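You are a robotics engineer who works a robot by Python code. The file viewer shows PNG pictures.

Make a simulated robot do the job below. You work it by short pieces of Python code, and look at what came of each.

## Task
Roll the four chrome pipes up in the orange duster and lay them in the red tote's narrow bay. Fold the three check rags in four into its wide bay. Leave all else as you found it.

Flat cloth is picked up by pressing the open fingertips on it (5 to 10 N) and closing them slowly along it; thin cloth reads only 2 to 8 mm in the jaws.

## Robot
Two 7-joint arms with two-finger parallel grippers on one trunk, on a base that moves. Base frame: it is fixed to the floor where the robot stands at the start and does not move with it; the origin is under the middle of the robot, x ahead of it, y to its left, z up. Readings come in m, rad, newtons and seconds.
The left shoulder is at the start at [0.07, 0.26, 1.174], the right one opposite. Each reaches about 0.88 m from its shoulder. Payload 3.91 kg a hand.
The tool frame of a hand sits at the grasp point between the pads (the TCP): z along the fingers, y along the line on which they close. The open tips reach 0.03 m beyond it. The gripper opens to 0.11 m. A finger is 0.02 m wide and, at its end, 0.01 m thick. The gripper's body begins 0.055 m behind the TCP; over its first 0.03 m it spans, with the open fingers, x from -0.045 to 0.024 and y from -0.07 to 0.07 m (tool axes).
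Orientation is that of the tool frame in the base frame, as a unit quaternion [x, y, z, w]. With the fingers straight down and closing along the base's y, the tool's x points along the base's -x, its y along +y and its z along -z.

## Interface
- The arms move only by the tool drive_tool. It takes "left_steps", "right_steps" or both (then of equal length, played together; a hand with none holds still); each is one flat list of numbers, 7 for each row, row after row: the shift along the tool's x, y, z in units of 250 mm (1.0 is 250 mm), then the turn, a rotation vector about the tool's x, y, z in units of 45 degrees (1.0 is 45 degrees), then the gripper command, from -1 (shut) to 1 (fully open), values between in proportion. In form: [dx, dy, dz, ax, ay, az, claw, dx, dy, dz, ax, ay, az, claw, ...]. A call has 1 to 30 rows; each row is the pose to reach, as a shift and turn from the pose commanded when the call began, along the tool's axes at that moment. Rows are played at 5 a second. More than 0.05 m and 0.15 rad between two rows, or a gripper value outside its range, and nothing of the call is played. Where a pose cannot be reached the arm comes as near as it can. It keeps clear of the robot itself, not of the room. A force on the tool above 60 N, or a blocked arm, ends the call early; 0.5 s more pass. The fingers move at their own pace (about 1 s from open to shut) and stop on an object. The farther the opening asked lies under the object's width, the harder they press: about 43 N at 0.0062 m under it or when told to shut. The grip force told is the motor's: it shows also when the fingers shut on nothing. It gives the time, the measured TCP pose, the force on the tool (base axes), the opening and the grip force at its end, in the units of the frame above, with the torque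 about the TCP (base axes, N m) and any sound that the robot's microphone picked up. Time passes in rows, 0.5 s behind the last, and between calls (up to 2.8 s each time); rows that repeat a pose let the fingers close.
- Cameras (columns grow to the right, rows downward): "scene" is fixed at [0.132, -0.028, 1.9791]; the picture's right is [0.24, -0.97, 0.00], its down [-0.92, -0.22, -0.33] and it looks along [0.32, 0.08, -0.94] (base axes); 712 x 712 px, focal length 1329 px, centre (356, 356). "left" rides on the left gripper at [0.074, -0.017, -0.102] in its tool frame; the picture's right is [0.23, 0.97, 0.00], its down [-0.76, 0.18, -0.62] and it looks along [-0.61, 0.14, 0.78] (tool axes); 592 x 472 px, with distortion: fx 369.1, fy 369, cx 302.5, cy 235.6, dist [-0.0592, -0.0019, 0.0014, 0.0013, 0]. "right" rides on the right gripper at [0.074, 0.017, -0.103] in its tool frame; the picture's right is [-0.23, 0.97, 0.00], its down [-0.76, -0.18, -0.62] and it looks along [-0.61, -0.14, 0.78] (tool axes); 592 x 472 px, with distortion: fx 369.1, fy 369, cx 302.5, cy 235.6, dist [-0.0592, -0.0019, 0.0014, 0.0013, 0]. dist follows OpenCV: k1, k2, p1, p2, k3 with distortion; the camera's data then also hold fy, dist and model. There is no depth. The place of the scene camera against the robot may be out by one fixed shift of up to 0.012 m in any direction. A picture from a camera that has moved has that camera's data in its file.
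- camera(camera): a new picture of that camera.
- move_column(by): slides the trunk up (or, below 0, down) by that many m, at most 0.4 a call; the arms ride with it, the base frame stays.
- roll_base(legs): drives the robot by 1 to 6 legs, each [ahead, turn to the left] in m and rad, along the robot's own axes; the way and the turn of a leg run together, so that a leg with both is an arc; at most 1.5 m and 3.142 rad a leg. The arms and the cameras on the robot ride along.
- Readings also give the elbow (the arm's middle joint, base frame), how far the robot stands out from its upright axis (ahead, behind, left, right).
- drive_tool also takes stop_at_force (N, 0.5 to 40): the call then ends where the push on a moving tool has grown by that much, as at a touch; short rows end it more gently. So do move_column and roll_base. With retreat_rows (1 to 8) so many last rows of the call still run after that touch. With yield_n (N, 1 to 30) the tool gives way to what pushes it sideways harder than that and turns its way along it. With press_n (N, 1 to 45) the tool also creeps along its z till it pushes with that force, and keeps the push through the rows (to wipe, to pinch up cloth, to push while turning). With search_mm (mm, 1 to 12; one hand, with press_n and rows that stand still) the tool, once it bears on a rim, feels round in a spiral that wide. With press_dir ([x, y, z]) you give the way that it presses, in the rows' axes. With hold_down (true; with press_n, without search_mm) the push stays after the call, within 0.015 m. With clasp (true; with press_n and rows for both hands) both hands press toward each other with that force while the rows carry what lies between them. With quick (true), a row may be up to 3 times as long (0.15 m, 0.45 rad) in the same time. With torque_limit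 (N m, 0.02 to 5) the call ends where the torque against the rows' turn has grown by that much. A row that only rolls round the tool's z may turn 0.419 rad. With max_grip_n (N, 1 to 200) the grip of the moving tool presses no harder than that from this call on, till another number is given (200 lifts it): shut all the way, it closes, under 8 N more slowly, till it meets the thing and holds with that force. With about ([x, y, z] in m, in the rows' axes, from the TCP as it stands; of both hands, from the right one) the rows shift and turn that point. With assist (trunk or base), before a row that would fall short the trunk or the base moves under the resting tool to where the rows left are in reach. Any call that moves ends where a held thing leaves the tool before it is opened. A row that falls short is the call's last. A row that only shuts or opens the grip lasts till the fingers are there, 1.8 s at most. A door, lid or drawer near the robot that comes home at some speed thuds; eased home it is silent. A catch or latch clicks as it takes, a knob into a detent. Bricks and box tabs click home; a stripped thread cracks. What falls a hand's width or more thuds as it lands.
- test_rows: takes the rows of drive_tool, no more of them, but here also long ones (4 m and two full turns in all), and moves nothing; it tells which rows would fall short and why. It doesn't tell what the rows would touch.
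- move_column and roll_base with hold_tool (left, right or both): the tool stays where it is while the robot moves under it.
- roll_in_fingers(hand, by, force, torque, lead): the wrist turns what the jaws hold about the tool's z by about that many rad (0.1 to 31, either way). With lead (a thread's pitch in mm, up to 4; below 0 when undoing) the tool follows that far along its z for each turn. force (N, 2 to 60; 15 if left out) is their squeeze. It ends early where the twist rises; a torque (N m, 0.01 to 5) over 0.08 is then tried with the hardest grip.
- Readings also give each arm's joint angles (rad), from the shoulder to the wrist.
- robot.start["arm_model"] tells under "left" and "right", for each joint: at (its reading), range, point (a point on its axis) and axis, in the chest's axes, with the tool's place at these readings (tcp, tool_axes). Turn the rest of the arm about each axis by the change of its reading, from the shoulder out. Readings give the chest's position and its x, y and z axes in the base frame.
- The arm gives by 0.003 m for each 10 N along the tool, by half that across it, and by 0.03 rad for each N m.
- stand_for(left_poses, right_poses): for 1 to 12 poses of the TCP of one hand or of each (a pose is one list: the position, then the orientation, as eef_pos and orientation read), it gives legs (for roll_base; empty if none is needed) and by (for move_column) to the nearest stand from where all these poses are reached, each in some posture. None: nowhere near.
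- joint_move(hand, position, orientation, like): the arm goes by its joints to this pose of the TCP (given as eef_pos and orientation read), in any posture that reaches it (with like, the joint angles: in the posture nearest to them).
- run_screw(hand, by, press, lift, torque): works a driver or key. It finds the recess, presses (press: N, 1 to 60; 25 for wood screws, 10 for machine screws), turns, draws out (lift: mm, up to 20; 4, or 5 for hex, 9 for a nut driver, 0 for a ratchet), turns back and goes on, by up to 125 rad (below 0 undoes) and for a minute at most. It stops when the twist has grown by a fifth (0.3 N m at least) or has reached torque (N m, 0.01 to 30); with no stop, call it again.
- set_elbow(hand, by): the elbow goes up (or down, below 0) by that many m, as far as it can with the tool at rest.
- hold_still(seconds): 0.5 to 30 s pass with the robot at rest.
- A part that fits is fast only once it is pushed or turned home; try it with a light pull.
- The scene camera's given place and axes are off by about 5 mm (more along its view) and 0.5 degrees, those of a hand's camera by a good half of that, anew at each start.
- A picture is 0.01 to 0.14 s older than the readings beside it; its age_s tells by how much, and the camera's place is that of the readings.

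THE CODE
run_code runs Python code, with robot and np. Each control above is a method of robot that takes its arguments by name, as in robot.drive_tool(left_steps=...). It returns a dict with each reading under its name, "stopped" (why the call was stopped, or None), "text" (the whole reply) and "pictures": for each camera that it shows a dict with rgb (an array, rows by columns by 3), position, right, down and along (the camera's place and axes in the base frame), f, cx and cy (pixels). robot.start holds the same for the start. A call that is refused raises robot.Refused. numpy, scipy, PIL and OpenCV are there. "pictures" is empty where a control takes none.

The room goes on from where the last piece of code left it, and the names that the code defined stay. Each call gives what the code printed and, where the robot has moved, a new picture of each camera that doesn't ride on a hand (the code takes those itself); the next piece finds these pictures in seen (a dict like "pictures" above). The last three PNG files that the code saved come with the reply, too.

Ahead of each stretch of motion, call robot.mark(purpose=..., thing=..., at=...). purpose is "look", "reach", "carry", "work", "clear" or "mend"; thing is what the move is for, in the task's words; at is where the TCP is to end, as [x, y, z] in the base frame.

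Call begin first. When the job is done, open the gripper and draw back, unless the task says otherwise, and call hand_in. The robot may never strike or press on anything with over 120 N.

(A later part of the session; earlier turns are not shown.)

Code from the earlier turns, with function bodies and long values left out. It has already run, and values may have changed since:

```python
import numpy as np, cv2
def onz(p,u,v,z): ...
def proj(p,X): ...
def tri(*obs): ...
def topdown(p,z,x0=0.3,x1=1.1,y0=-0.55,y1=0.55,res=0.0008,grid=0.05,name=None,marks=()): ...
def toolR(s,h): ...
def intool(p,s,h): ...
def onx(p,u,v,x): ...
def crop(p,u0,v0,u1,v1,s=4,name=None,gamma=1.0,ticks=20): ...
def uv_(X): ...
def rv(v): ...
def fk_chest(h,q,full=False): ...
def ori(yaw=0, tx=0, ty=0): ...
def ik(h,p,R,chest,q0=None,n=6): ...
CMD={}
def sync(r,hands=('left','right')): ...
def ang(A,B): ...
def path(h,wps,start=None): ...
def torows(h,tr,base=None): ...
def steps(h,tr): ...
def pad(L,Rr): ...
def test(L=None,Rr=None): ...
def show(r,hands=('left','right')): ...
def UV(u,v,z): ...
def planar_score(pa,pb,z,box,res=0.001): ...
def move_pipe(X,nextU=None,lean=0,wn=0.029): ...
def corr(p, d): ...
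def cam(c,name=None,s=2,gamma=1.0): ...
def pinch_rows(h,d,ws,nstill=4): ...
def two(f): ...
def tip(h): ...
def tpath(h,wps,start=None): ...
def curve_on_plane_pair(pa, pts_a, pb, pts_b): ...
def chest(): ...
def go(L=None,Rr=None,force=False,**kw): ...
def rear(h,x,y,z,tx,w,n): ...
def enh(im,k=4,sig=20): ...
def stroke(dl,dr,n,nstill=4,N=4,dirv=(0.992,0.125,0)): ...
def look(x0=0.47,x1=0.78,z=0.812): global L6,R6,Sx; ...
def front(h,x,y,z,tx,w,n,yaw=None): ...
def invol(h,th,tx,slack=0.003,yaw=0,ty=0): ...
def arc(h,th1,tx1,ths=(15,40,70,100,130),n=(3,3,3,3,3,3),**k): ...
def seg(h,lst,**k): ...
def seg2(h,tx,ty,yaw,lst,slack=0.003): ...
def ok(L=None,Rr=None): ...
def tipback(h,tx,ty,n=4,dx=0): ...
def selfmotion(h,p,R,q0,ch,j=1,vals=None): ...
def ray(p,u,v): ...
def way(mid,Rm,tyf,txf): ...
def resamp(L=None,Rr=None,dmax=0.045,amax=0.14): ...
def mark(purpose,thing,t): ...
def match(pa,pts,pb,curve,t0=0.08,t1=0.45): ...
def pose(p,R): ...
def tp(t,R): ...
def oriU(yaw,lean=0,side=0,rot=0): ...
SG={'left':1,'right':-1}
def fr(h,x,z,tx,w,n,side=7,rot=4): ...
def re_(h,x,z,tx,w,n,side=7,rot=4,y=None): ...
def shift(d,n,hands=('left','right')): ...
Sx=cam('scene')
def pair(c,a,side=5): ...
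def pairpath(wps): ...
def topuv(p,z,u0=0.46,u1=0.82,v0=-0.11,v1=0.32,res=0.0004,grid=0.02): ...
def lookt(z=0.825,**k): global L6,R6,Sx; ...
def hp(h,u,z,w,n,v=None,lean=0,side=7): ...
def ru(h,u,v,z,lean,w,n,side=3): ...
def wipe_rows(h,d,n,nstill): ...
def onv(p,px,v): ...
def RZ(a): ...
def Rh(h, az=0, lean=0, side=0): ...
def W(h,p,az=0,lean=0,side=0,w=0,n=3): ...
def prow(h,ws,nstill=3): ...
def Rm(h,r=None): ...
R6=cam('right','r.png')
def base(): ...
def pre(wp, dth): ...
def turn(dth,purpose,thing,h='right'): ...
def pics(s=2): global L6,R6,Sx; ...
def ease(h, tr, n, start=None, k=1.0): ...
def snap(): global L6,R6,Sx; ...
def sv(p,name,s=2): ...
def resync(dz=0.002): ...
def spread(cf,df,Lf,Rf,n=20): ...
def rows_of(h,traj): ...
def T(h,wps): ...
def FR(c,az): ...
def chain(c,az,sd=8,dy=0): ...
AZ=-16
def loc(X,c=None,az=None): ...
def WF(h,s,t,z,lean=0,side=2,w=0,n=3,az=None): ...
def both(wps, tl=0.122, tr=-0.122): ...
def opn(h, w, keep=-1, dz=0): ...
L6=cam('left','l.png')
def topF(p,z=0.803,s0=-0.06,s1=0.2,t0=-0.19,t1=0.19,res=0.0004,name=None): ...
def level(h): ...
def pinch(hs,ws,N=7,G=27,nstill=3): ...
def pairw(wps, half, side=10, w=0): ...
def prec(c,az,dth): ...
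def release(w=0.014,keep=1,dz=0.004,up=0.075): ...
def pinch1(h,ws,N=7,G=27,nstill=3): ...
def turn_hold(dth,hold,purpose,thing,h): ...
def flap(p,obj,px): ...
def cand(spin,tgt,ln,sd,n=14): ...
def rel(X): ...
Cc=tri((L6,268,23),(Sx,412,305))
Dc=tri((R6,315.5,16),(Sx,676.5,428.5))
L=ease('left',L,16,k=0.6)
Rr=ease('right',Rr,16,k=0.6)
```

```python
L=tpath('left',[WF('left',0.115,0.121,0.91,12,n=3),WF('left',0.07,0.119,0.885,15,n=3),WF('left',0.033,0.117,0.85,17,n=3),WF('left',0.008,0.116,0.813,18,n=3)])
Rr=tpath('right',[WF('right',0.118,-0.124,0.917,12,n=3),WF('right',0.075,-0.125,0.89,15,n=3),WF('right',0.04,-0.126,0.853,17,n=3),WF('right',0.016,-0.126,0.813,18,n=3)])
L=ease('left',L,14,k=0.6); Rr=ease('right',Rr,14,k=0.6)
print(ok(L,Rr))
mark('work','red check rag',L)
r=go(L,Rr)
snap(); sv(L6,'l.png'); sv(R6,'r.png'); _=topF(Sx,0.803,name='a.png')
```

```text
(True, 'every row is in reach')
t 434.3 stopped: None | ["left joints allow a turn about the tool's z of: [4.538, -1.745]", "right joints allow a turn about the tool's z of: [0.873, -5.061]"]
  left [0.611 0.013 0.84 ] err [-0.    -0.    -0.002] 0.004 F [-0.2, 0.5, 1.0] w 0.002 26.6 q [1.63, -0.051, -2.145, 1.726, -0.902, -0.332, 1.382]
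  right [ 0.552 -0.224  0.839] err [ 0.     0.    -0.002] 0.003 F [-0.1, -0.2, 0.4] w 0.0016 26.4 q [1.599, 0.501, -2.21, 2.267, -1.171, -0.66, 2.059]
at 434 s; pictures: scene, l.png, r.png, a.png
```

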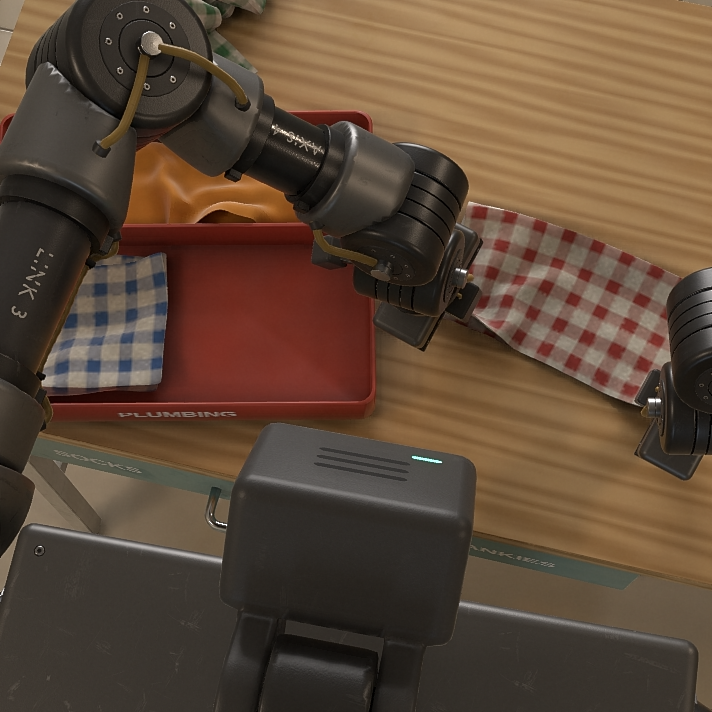

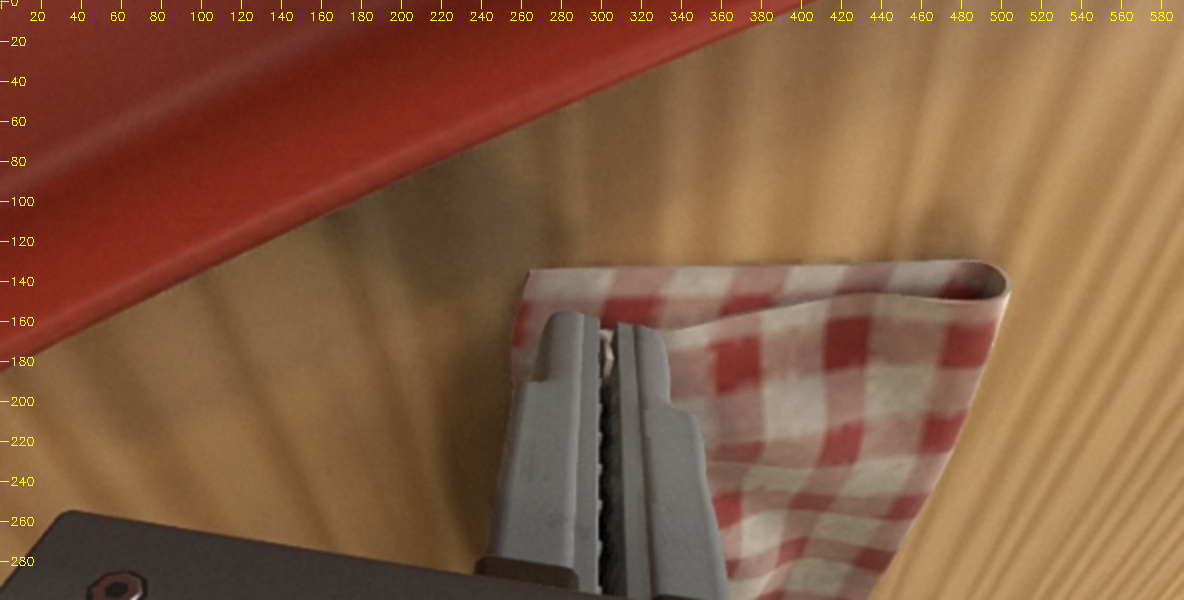

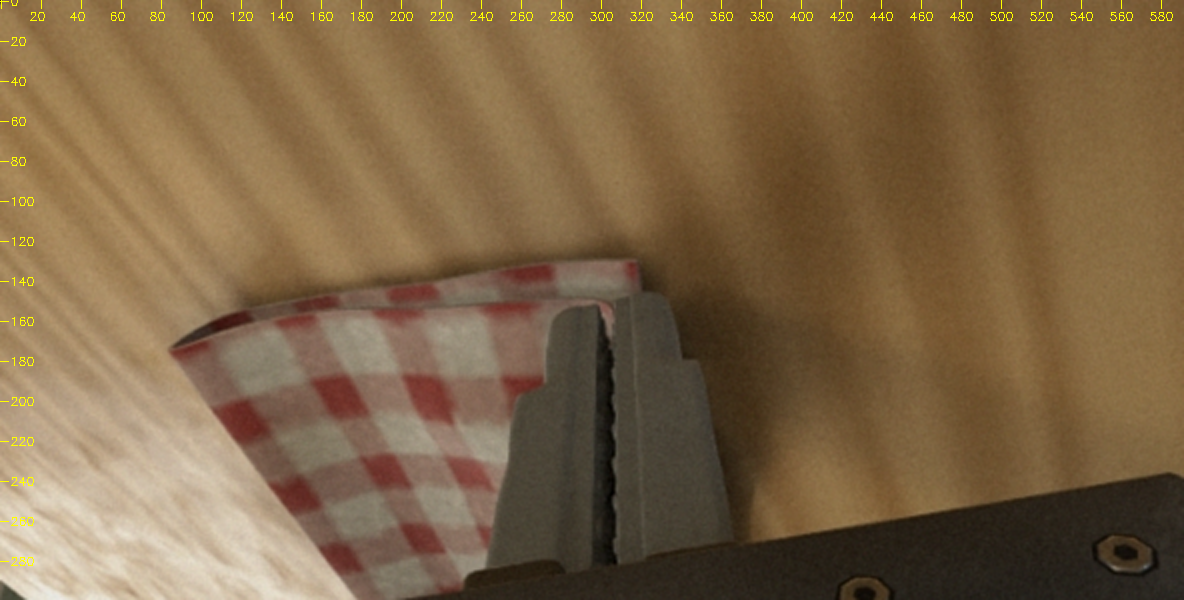

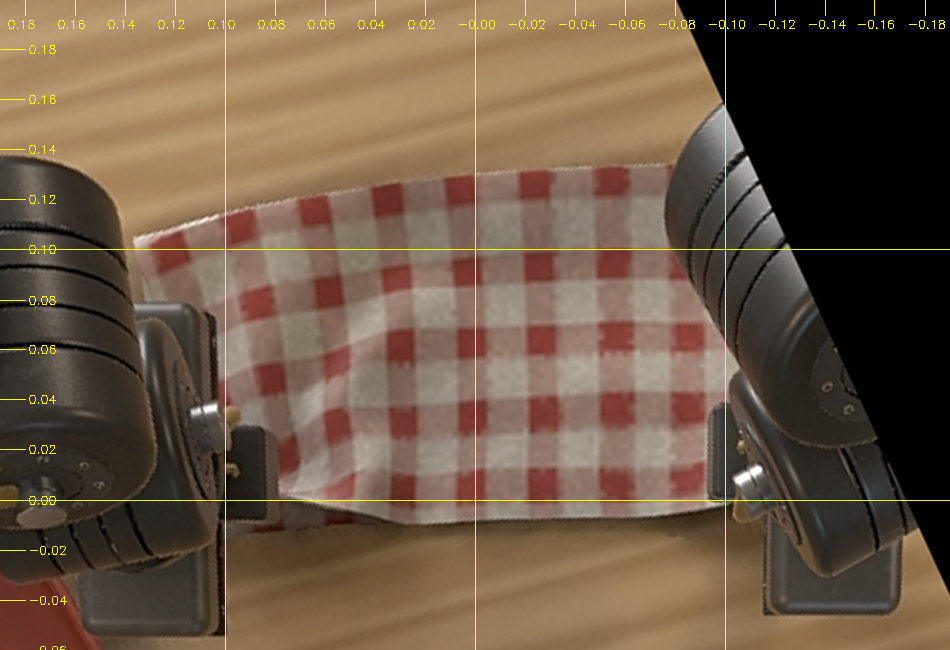

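```python
l0=tpath('left',[WF('left',0.018,0.122,0.816,14,n=2)]); r0=tpath('right',[WF('right',0.016,-0.127,0.814,14,n=2)])
def opn2(h,row,w,keep,dz):
    p,R,w0=row; y=R[:,1]*SG[h]; return (p-keep*y*(w-w0)/2+[0,0,dz],R,w)
lo=opn2('left',l0[-1],0.024,1,0.006); ro=opn2('right',r0[-1],0.016,1,0.005)
L=l0+[lo,lo]+[(lo[0]+[0,0,z],lo[1],lo[2]) for z in (0.015,0.035)]; Rr=r0+[ro,ro]+[(ro[0]+[0,0,z],ro[1],ro[2]) for z in (0.015,0.035)]
L+=tpath('left',[WF('left',0.0,0.10,0.89,6,5,0.04,3,az=AZ+18)],start=L[-1]); Rr+=tpath('right',[WF('right',0.06,-0.115,0.89,6,5,0.04,3,az=AZ+18)],start=Rr[-1])
print(ok(L,Rr),steps('left',L),steps('right',Rr))
mark('clear','red check rag',L)
r=go(L,Rr)
snap(); sv(L6,'l.png'); sv(R6,'r.png'); _=topF(Sx,0.803,name='a.png')
```

```text
(True, 'every row is in reach') (np.float64(0.02), np.float64(0.143)) (np.float64(0.0293), np.float64(0.15))
t 436.7 stopped: None | ["left joints allow a turn about the tool's z of: [4.887, -1.396]", "right joints allow a turn about the tool's z of: [1.571, -4.363]"]
  left [ 0.604 -0.001  0.918] err [-0.001  0.    -0.002] 0.003 F [-0.6, 0.2, -0.8] w 0.0396 0.1 q [1.751, -0.051, -1.974, 1.686, -1.07, 0.014, 1.696]
  right [ 0.603 -0.23   0.918] err [-0.     0.    -0.002] 0.005 F [0.1, -0.2, -0.1] w 0.0403 0.0 q [1.796, 0.702, -2.072, 2.108, -1.072, -0.115, 1.372]
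at 437 s; pictures: scene, l.png, r.png, a.png
```

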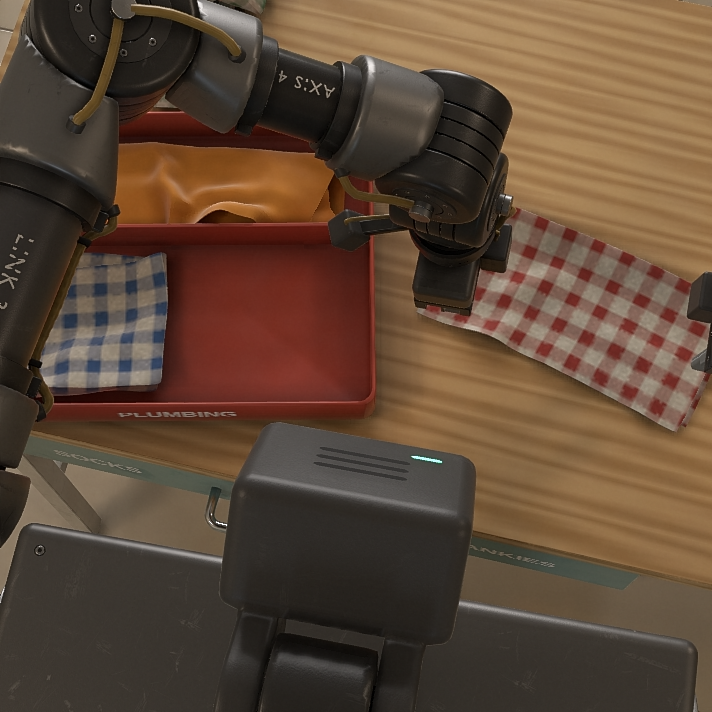

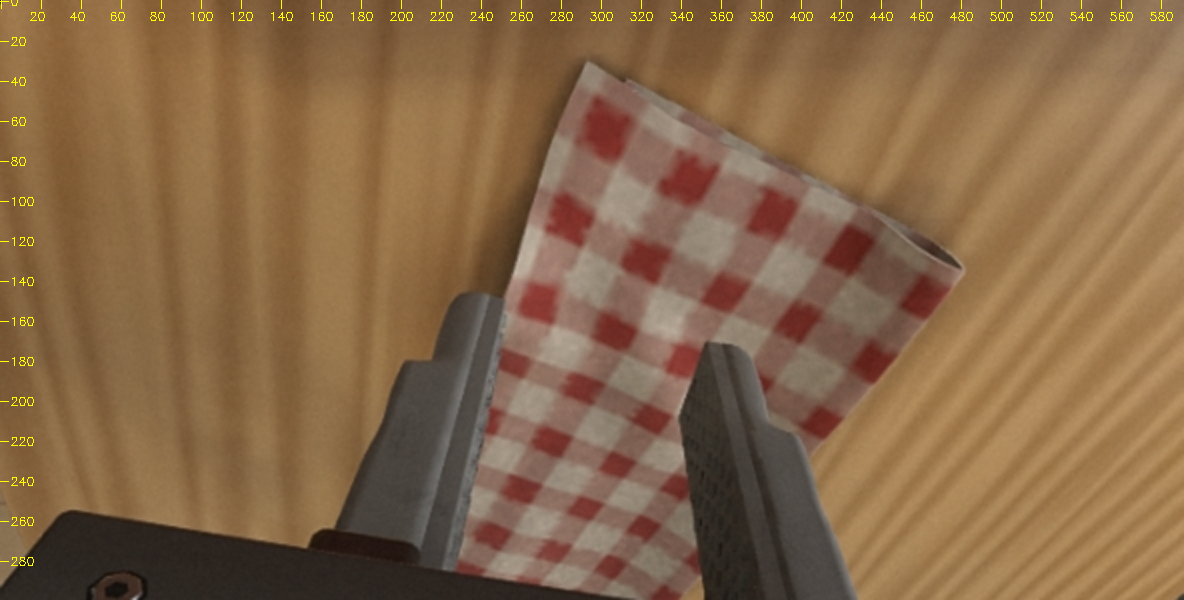

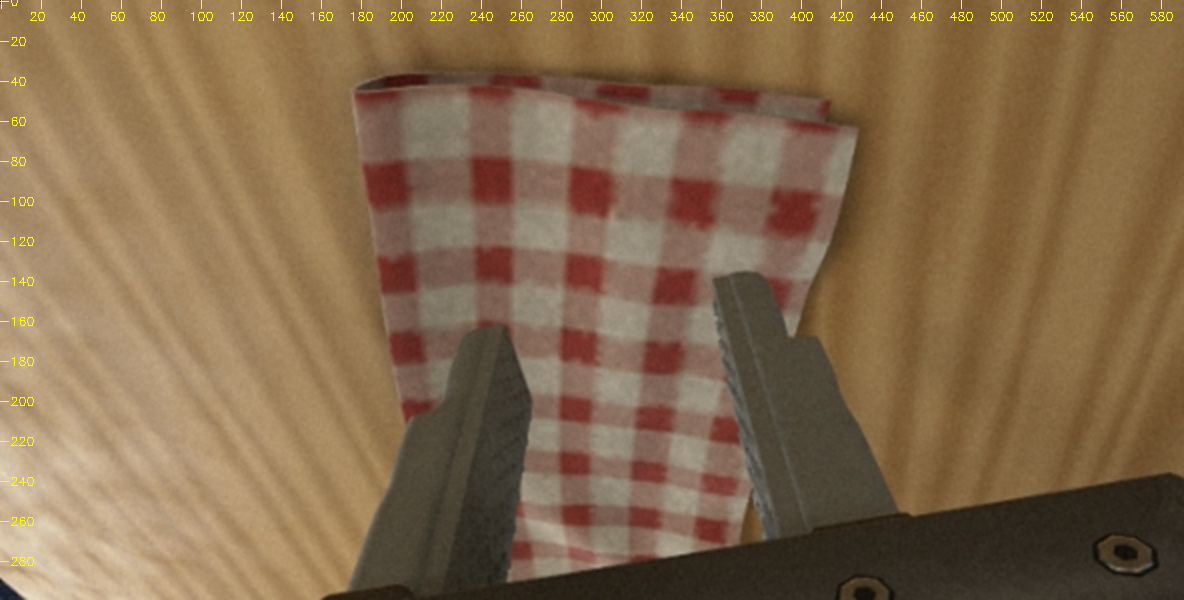

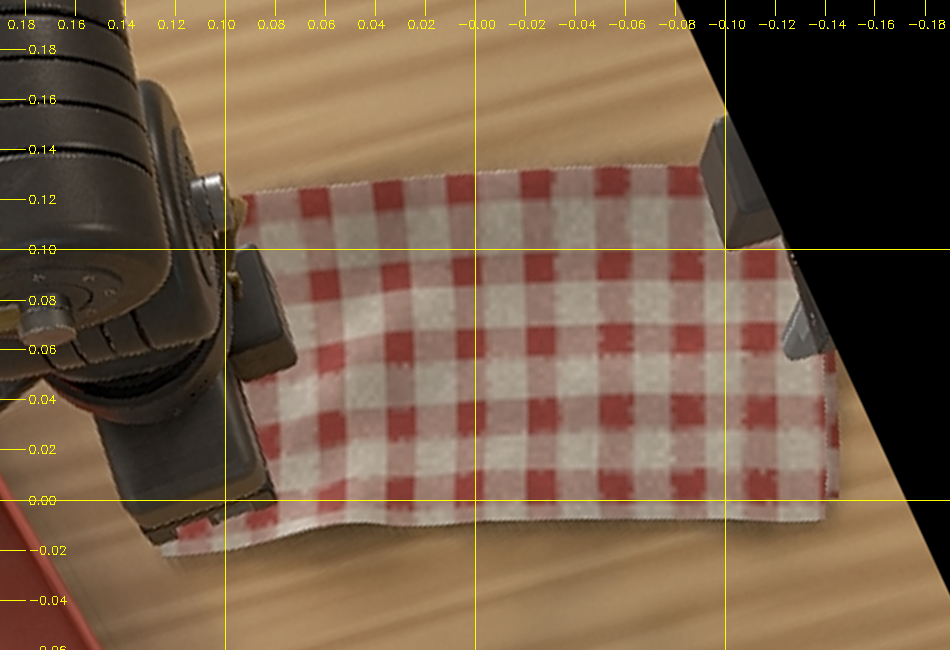

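```python
for nm,p,px,z in [('topL',L6,(293,30),0.802),('botL',L6,(313,38),0.801),('foldL',L6,(481,134),0.806),('topR',R6,(428,63),0.802),('botR',R6,(415,49),0.801),('foldR',R6,(176,45),0.806)]:
    print(nm,loc(onz(p,*px,z)))
```

```text
topL [-0.016  0.13   0.802]
botL [-0.005  0.132  0.801]
foldL [0.121 0.139 0.806]
topR [ 0.    -0.138  0.802]
botR [ 0.009 -0.143  0.801]
foldR [ 0.137 -0.133  0.806]
at 437 s; pictures: none, as the robot has not moved
```

```python
A2=AZ+93.5; pl=(0.026,0.003); pr=(0.116,0.009)
L=tpath('left',[WF('left',0.005,0.06,0.87,0,7,0.05,4,az=AZ+48),WF('left',*pl,0.84,0,10,0.052,6,az=A2),WF('left',*pl,0.8085,0,10,0.052,3,az=A2)])
Rr=tpath('right',[WF('right',0.12,-0.06,0.87,0,8,0.052,4,az=AZ+48),WF('right',*pr,0.84,0,10,0.052,6,az=A2),WF('right',*pr,0.8085,0,10,0.052,3,az=A2)])
L,Rr=resamp(L,Rr); print(len(L),ok(L,Rr))
mark('reach','red check rag',L)
r=go(L,Rr)
print([ (h,Rm(h)[2,1].round(4)) for h in ('left','right')])
robot.mark(purpose='work',thing='red check rag',at=[float(x) for x in CMD['left'][0]])
r=pinch(('left','right'),(0.044,0.036,0.028,0.02,0.012,0,0))
snap(); sv(L6,'l.png'); sv(R6,'r.png')
```

```text
14 (True, 'every row is in reach')
t 440.1 stopped: None | ["left joints allow a turn about the tool's z of: [5.934, -0.175]", "right joints allow a turn about the tool's z of: [3.316, -2.967]"]
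  left [ 0.601 -0.103  0.836] err [-0.     0.    -0.002] 0.002 F [-0.7, 0.6, -0.4] w 0.0506 0.3 q [1.463, -0.342, -1.901, 1.229, -1.216, -0.168, 2.869]
  right [ 0.698 -0.124  0.836] err [-0.001  0.001 -0.002] 0.005 F [-0.1, 0.0, 0.5] w 0.0515 0.0 q [1.613, 0.182, -2.197, 1.248, -1.018, 0.393, -0.178]
[('left', np.float64(0.0009)), ('right', np.float64(0.0004))]
t 448.8 stopped: None | ["left joints allow a turn about the tool's z of: [5.934, -0.349]", "right joints allow a turn about the tool's z of: [3.316, -2.967]"]
  left [ 0.601 -0.103  0.834] err [ 0.001 -0.    -0.004] 0.007 F [0.9, 0.4, 5.0] w 0.0025 26.3 q [1.452, -0.339, -1.895, 1.222, -1.211, -0.178, 2.854]
  right [ 0.698 -0.124  0.833] err [-0.001  0.001 -0.005] 0.006 F [-1.3, -1.6, 9.0] w 0.004 26.7 q [1.602, 0.176, -2.197, 1.23, -1.023, 0.398, -0.182]
at 449 s; pictures: scene, l.png, r.png
```

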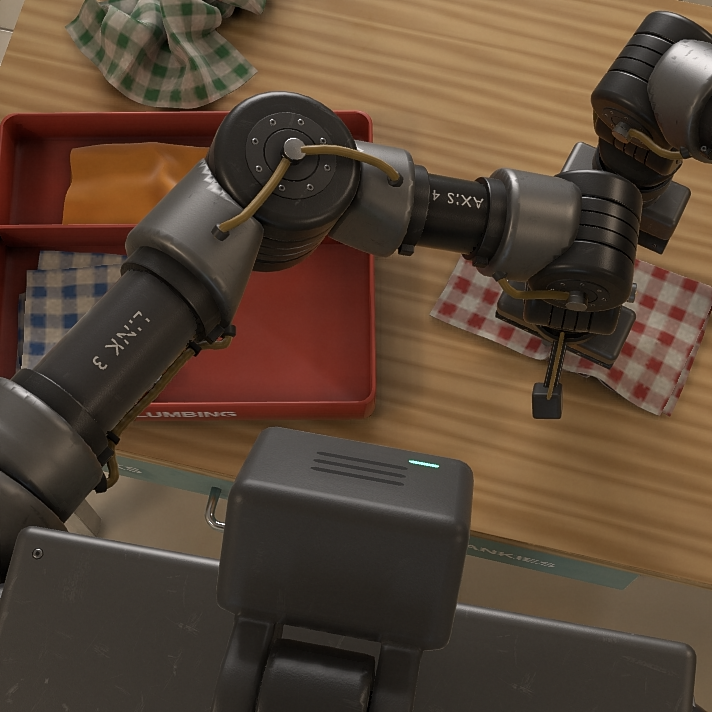

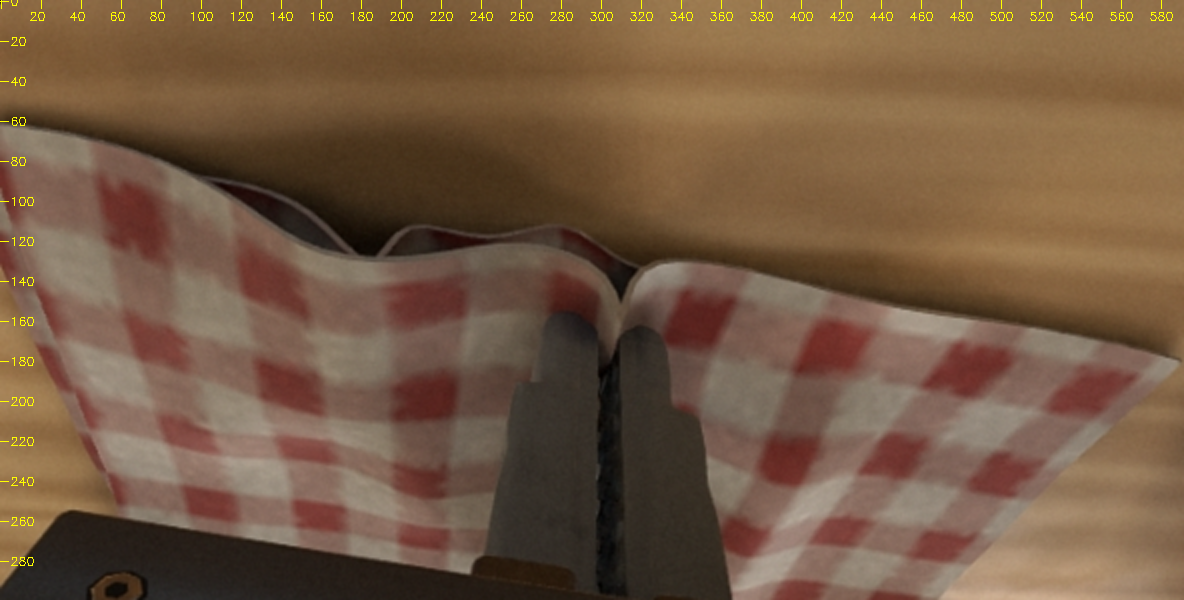

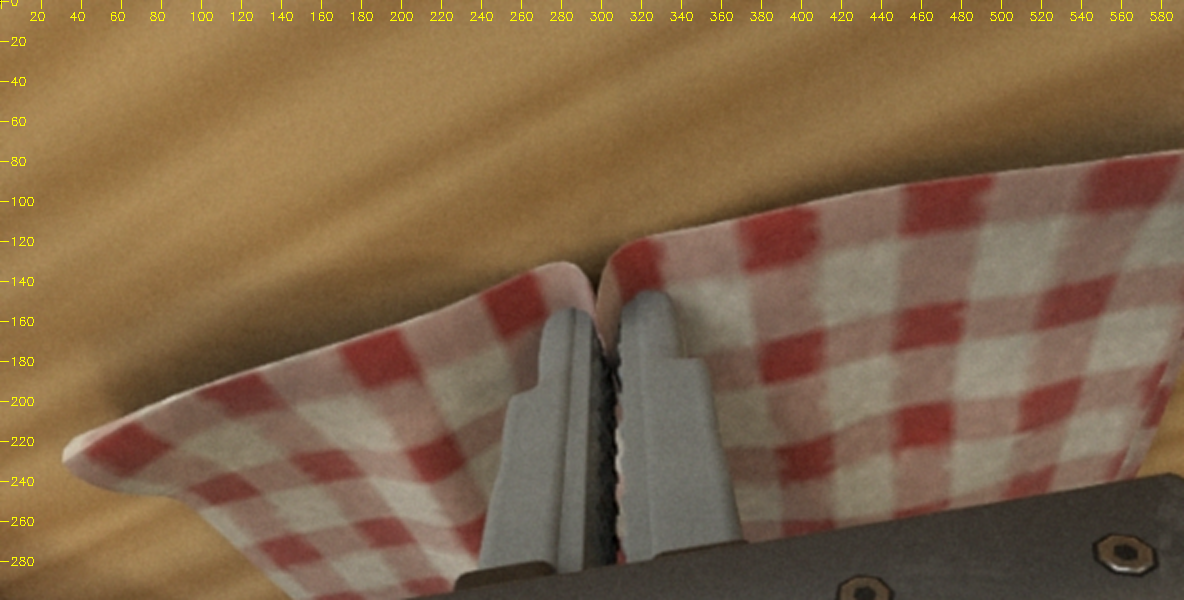

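```python
print(r['left_wrist_torque'],Rm('left')[2,1])
p,R,_=CMD['left']
L=[(p,R,x) for x in (0.02,0.038,0.056,0.056)]
mark('mend','red check rag',L)
r=go(L,None,press_n=6); sync(r,('left',))
print(r['left_wrist_torque'],r['left_contact_force'],Rm('left')[2,1])
snap(); sv(L6,'l.png')
```

```text
[0.04, -0.08, -0.01] -0.00422269518718716
t 450.4 stopped: None | ["left joints allow a turn about the tool's z of: [5.934, -0.349]"]
  left [ 0.601 -0.103  0.834] err [0.    0.001 0.   ] 0.008 F [0.4, 2.0, 5.2] w 0.0549 0.1 q [1.45, -0.342, -1.894, 1.215, -1.218, -0.176, 2.855]
[0.03, -0.11, 0.03] [0.4, 2.0, 5.2] 0.0011884884687606637
at 450 s; pictures: scene, l.png
```

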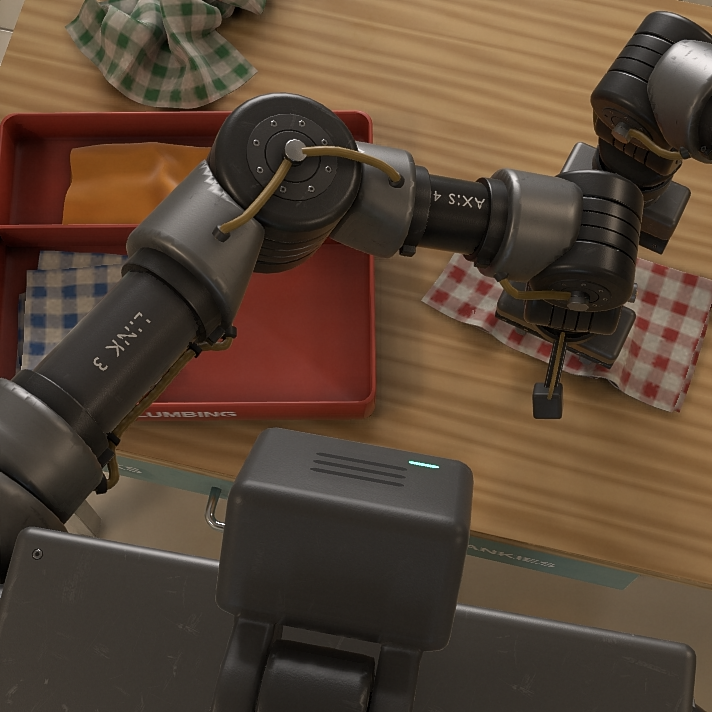

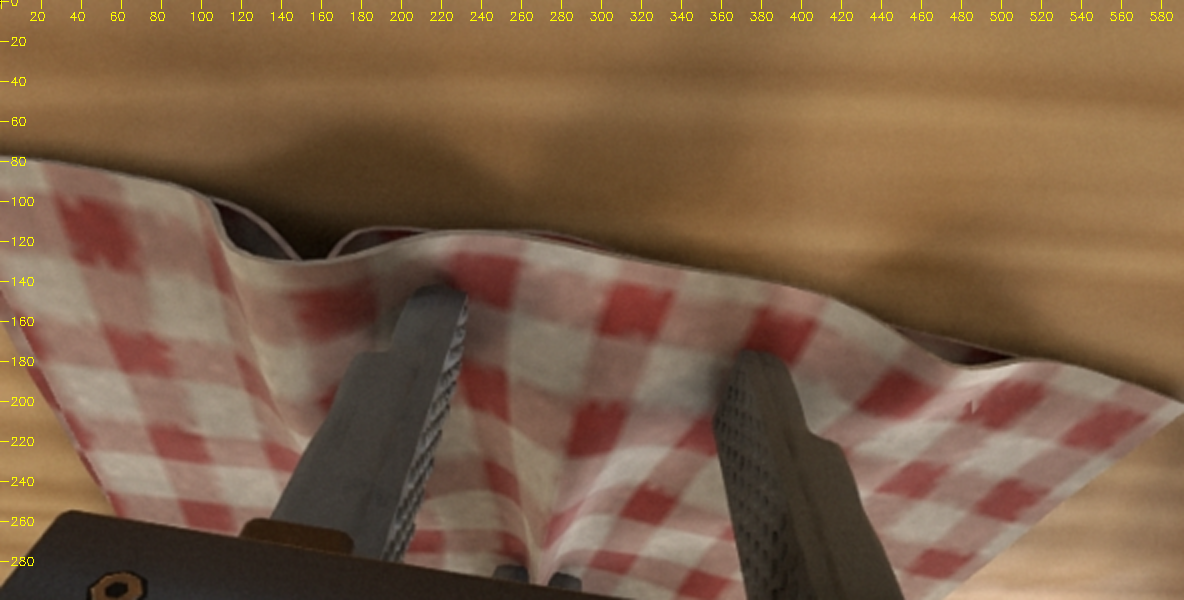

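```python
p,R,_=CMD['left']; R=level('left'); p=tp(tip('left'),R)
L=[(p,R,0.056)]*2+[(p,R,x) for x in (0.049,0.042,0.035,0.028)]
mark('work','red check rag',L)
r=go(L,None,press_n=10); sync(r,('left',))
print(r['left_wrist_torque'],r['left_contact_force'],Rm('left')[2,1])
snap(); sv(L6,'l.png')
```

```text
t 453.2 stopped: None | ["left joints allow a turn about the tool's z of: [5.934, -0.349]"]
  left [ 0.601 -0.104  0.834] err [-0.    -0.001 -0.   ] 0.004 F [-1.2, 1.2, 10.0] w 0.0272 1.7 q [1.449, -0.342, -1.892, 1.211, -1.216, -0.175, 2.848]
[0.02, -0.04, -0.01] [-1.2, 1.2, 10.0] -0.0010525504839030801
at 453 s; pictures: scene, l.png
```

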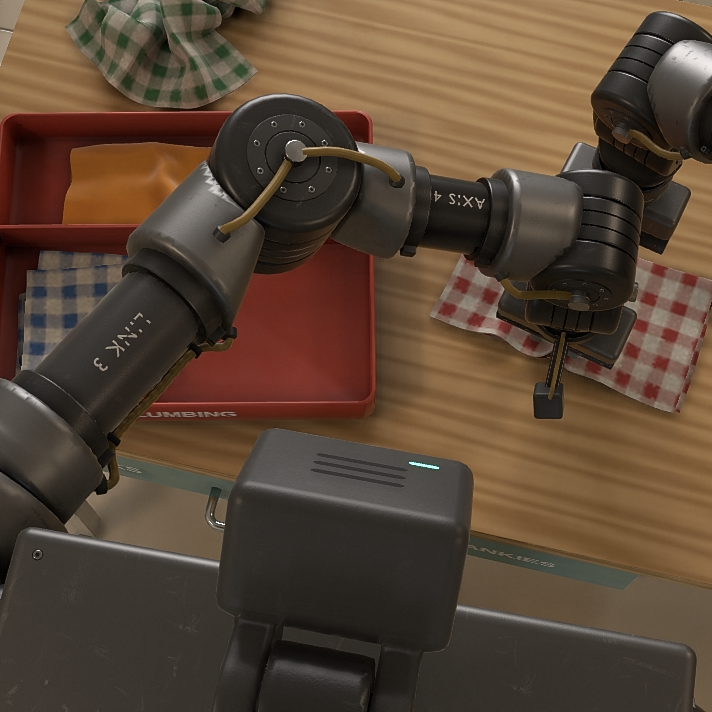

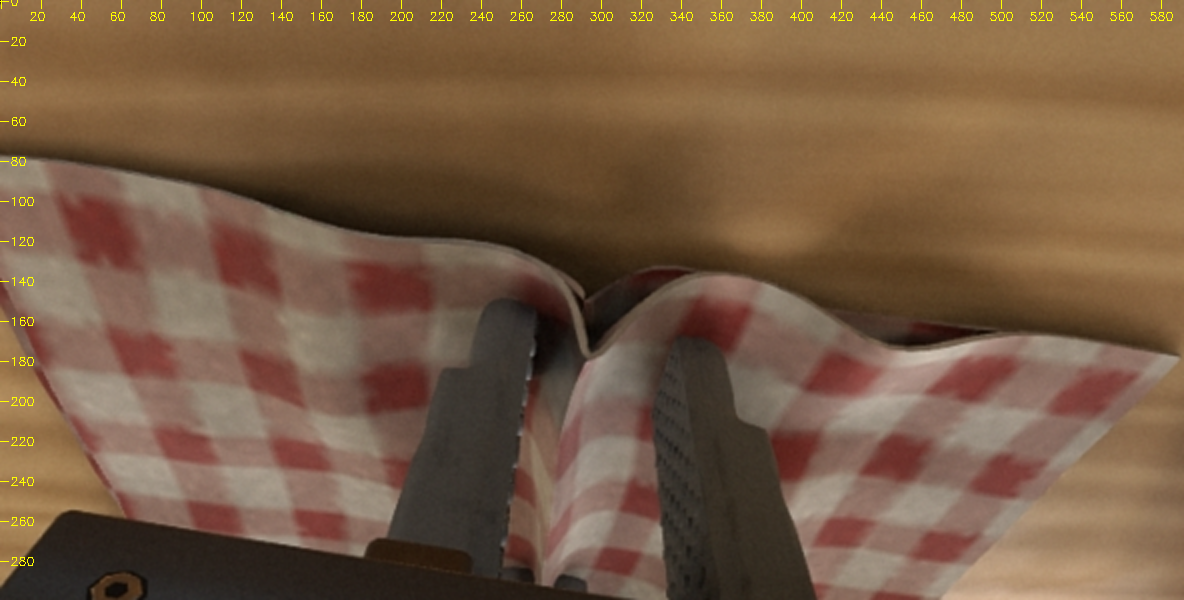

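```python
p,R,_=CMD['left']
L=[(p,R,x) for x in (0.02,0.012,0,0)]
r=go(L,None,press_n=10,max_grip_n=27); sync(r,('left',)); CMD['left'][2]=0.0
snap(); sv(L6,'l.png')
```

```text
t 455.8 stopped: None | ["left joints allow a turn about the tool's z of: [5.934, -0.349]"]
  left [ 0.601 -0.105  0.834] err [-0.    -0.001  0.   ] 0.003 F [-1.0, -0.5, 9.9] w 0.0038 26.9 q [1.447, -0.342, -1.89, 1.215, -1.216, -0.182, 2.852]
at 456 s; pictures: scene, l.png
```

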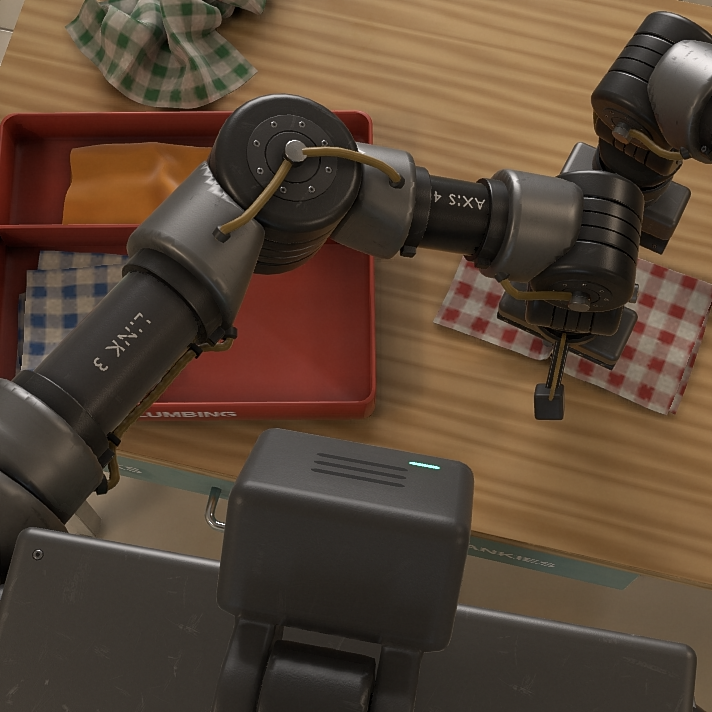

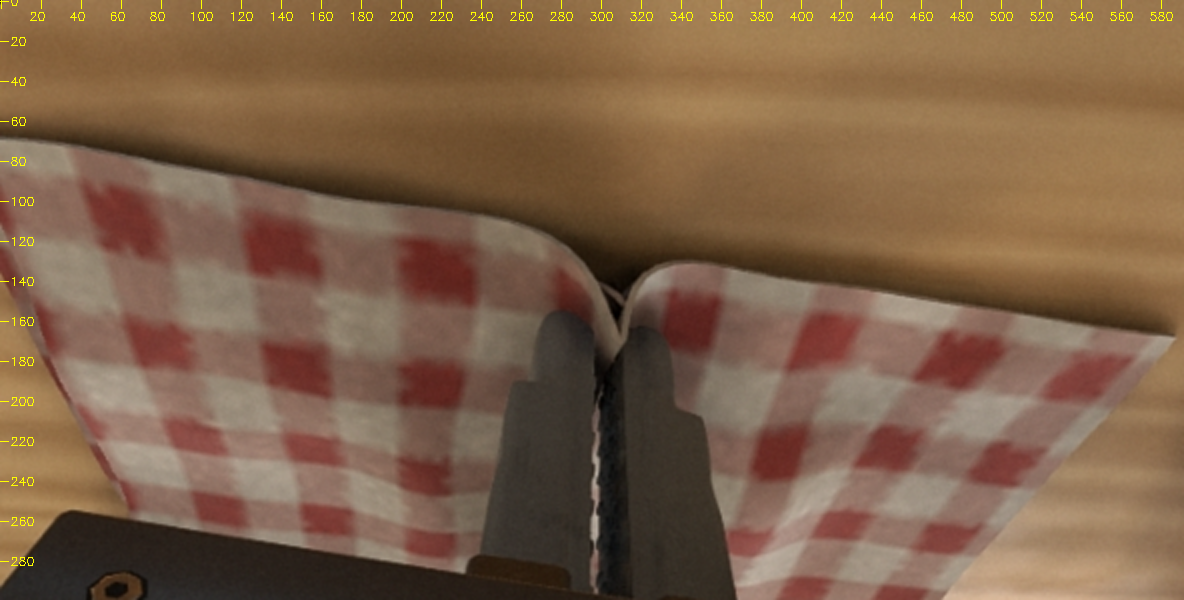

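```python
a,b=tip('left'),tip('right'); c=(a+b)/2; HF=np.linalg.norm((a-b)[:2])/2-0.0005; v=0.016
wp1=[(c+[0,0,0.03],77,0,2),(c+[0,0,0.13],73,0,4),(np.array([0.68,-0.02,0.985]),45,5,5),(UV(0.712,v,0.982),14.5,12,5)]
wp2=[(UV(0.706,v,0.958),14.5,12,2),(UV(0.655,v,0.95),14.5,10,3),(UV(0.61,v,0.905),14.5,8,3),(UV(0.585,v,0.868),14.5,8,3),(UV(0.556,v,0.836),14.5,8,3),(UV(0.536,v,0.82),14.5,8,2),(UV(0.52,v,0.817),14.5,8,2)]
L,Rr=pairw(wp1+wp2+[(UV(0.514,v,0.9),14.5,8,2)],HF)
print(len(L),ok(L[1::2],Rr[1::2]))
```

```text
36 (True, 'every row is in reach')
at 456 s; pictures: scene
```

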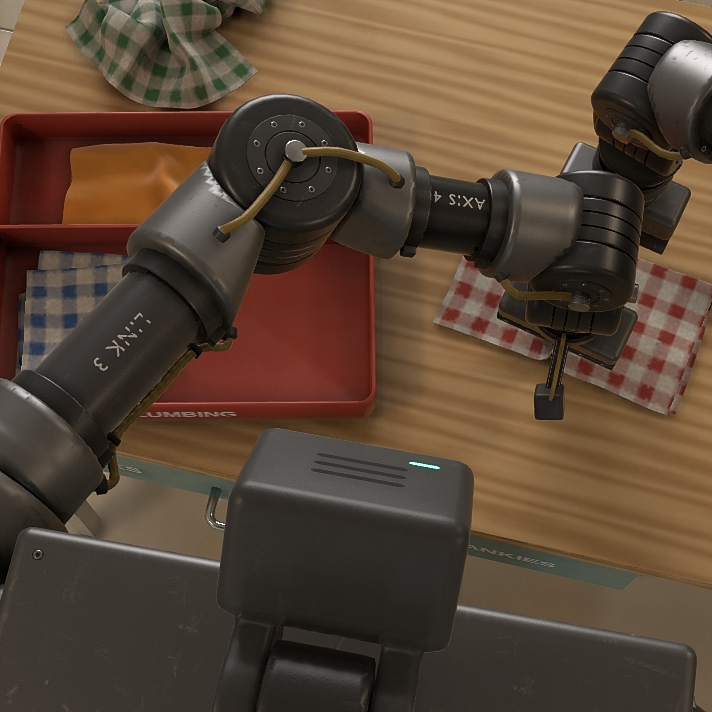

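```python
L,Rr=pairw(wp1,HF)
L=ease('left',L,19,k=0.5); Rr=ease('right',Rr,19,k=0.5)
print(steps('left',L),steps('right',Rr))
mark('carry','red check rag',L)
r=go(L,Rr)
snap(); sv(L6,'l.png'); sv(R6,'r.png')
```

```text
(np.float64(0.0411), np.float64(0.115)) (np.float64(0.0349), np.float64(0.115))
t 460.3 stopped: None | ["left joints allow a turn about the tool's z of: [4.538, -1.571]", "right joints allow a turn about the tool's z of: [1.92, -3.491]"]
  left [0.67  0.232 1.006] err [ 0.001  0.    -0.005] 0.005 F [-0.7, -0.2, -0.8] w 0.0034 25.5 q [1.913, 0.557, -1.974, 1.859, -1.084, 0.026, 1.47]
  right [0.693 0.135 1.008] err [-0.001 -0.002 -0.003] 0.007 F [-0.2, 0.2, 0.0] w 0.004 27.1 q [1.759, -0.173, -1.754, 1.157, -1.197, 0.133, 1.166]
at 461 s; pictures: scene, l.png, r.png
```

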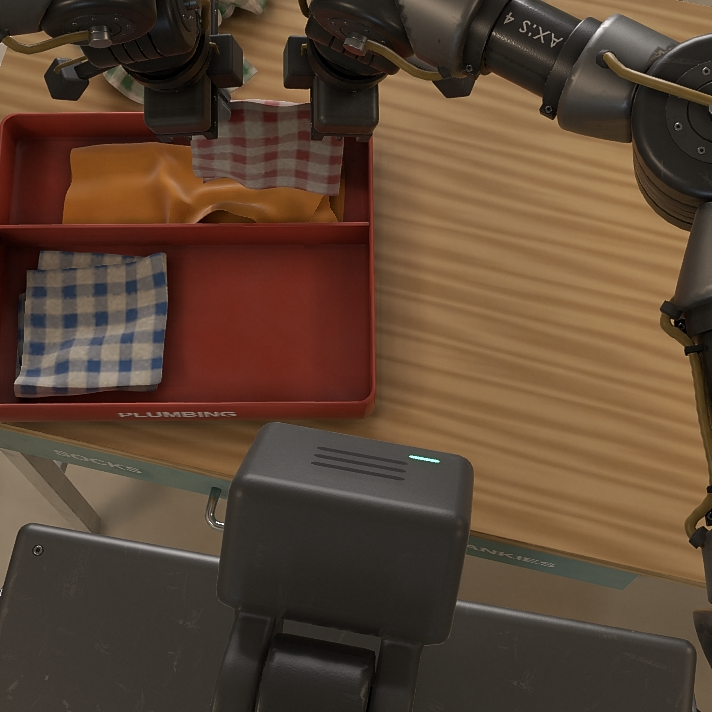

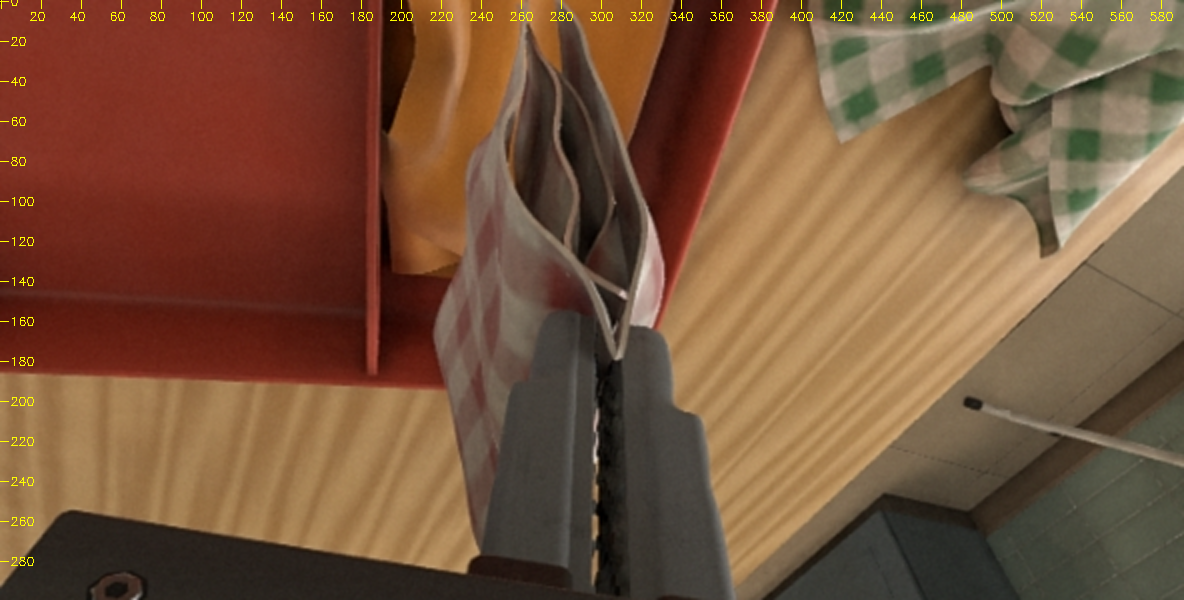

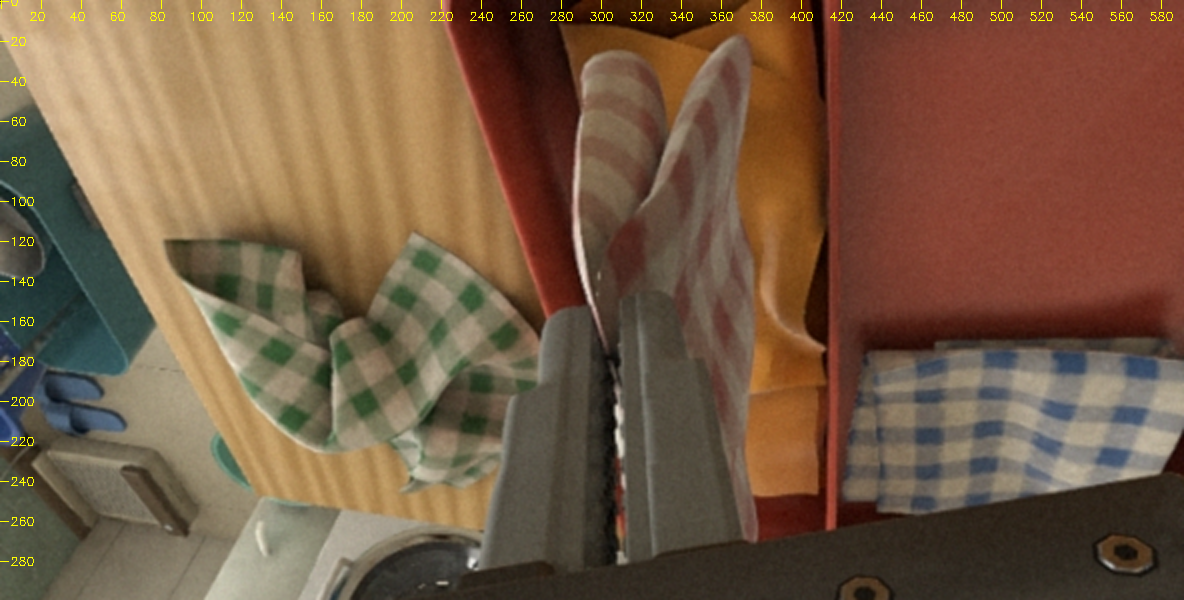

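```python
GL2,GR2=L6,R6
print(uv_(tri((R6,368,17),(Sx,339,194))[0]))
wp2=[(UV(0.703,v,0.957),14.5,12,2),(UV(0.655,v,0.948),14.5,10,3),(UV(0.61,v,0.905),14.5,8,3),(UV(0.585,v,0.868),14.5,8,3),(UV(0.556,v,0.837),14.5,8,3),(UV(0.536,v,0.822),14.5,8,2),(UV(0.52,v,0.818),14.5,8,2)]
L,Rr=pairw(wp2,HF)
mark('carry','red check rag',L)
r=go(L,Rr)
snap(); sv(L6,'l.png'); sv(R6,'r.png')
```

```text
[ 0.688 -0.04   0.843]
t 465.2 stopped: None | ["left joints allow a turn about the tool's z of: [4.887, -1.047]", "right joints allow a turn about the tool's z of: [1.396, -4.887]"]
  left [0.486 0.187 0.844] err [ 0.001  0.001 -0.004] 0.002 F [0.3, -0.5, 1.8] w 0.0034 24.9 q [1.564, 0.471, -2.114, 2.314, -1.023, -0.555, 1.883]
  right [0.508 0.091 0.846] err [-0.001 -0.    -0.002] 0.013 F [0.6, 0.7, 5.1] w 0.0043 29.4 q [1.457, -0.091, -1.859, 1.806, -1.157, -0.339, 1.641]
at 465 s; pictures: scene, l.png, r.png
```

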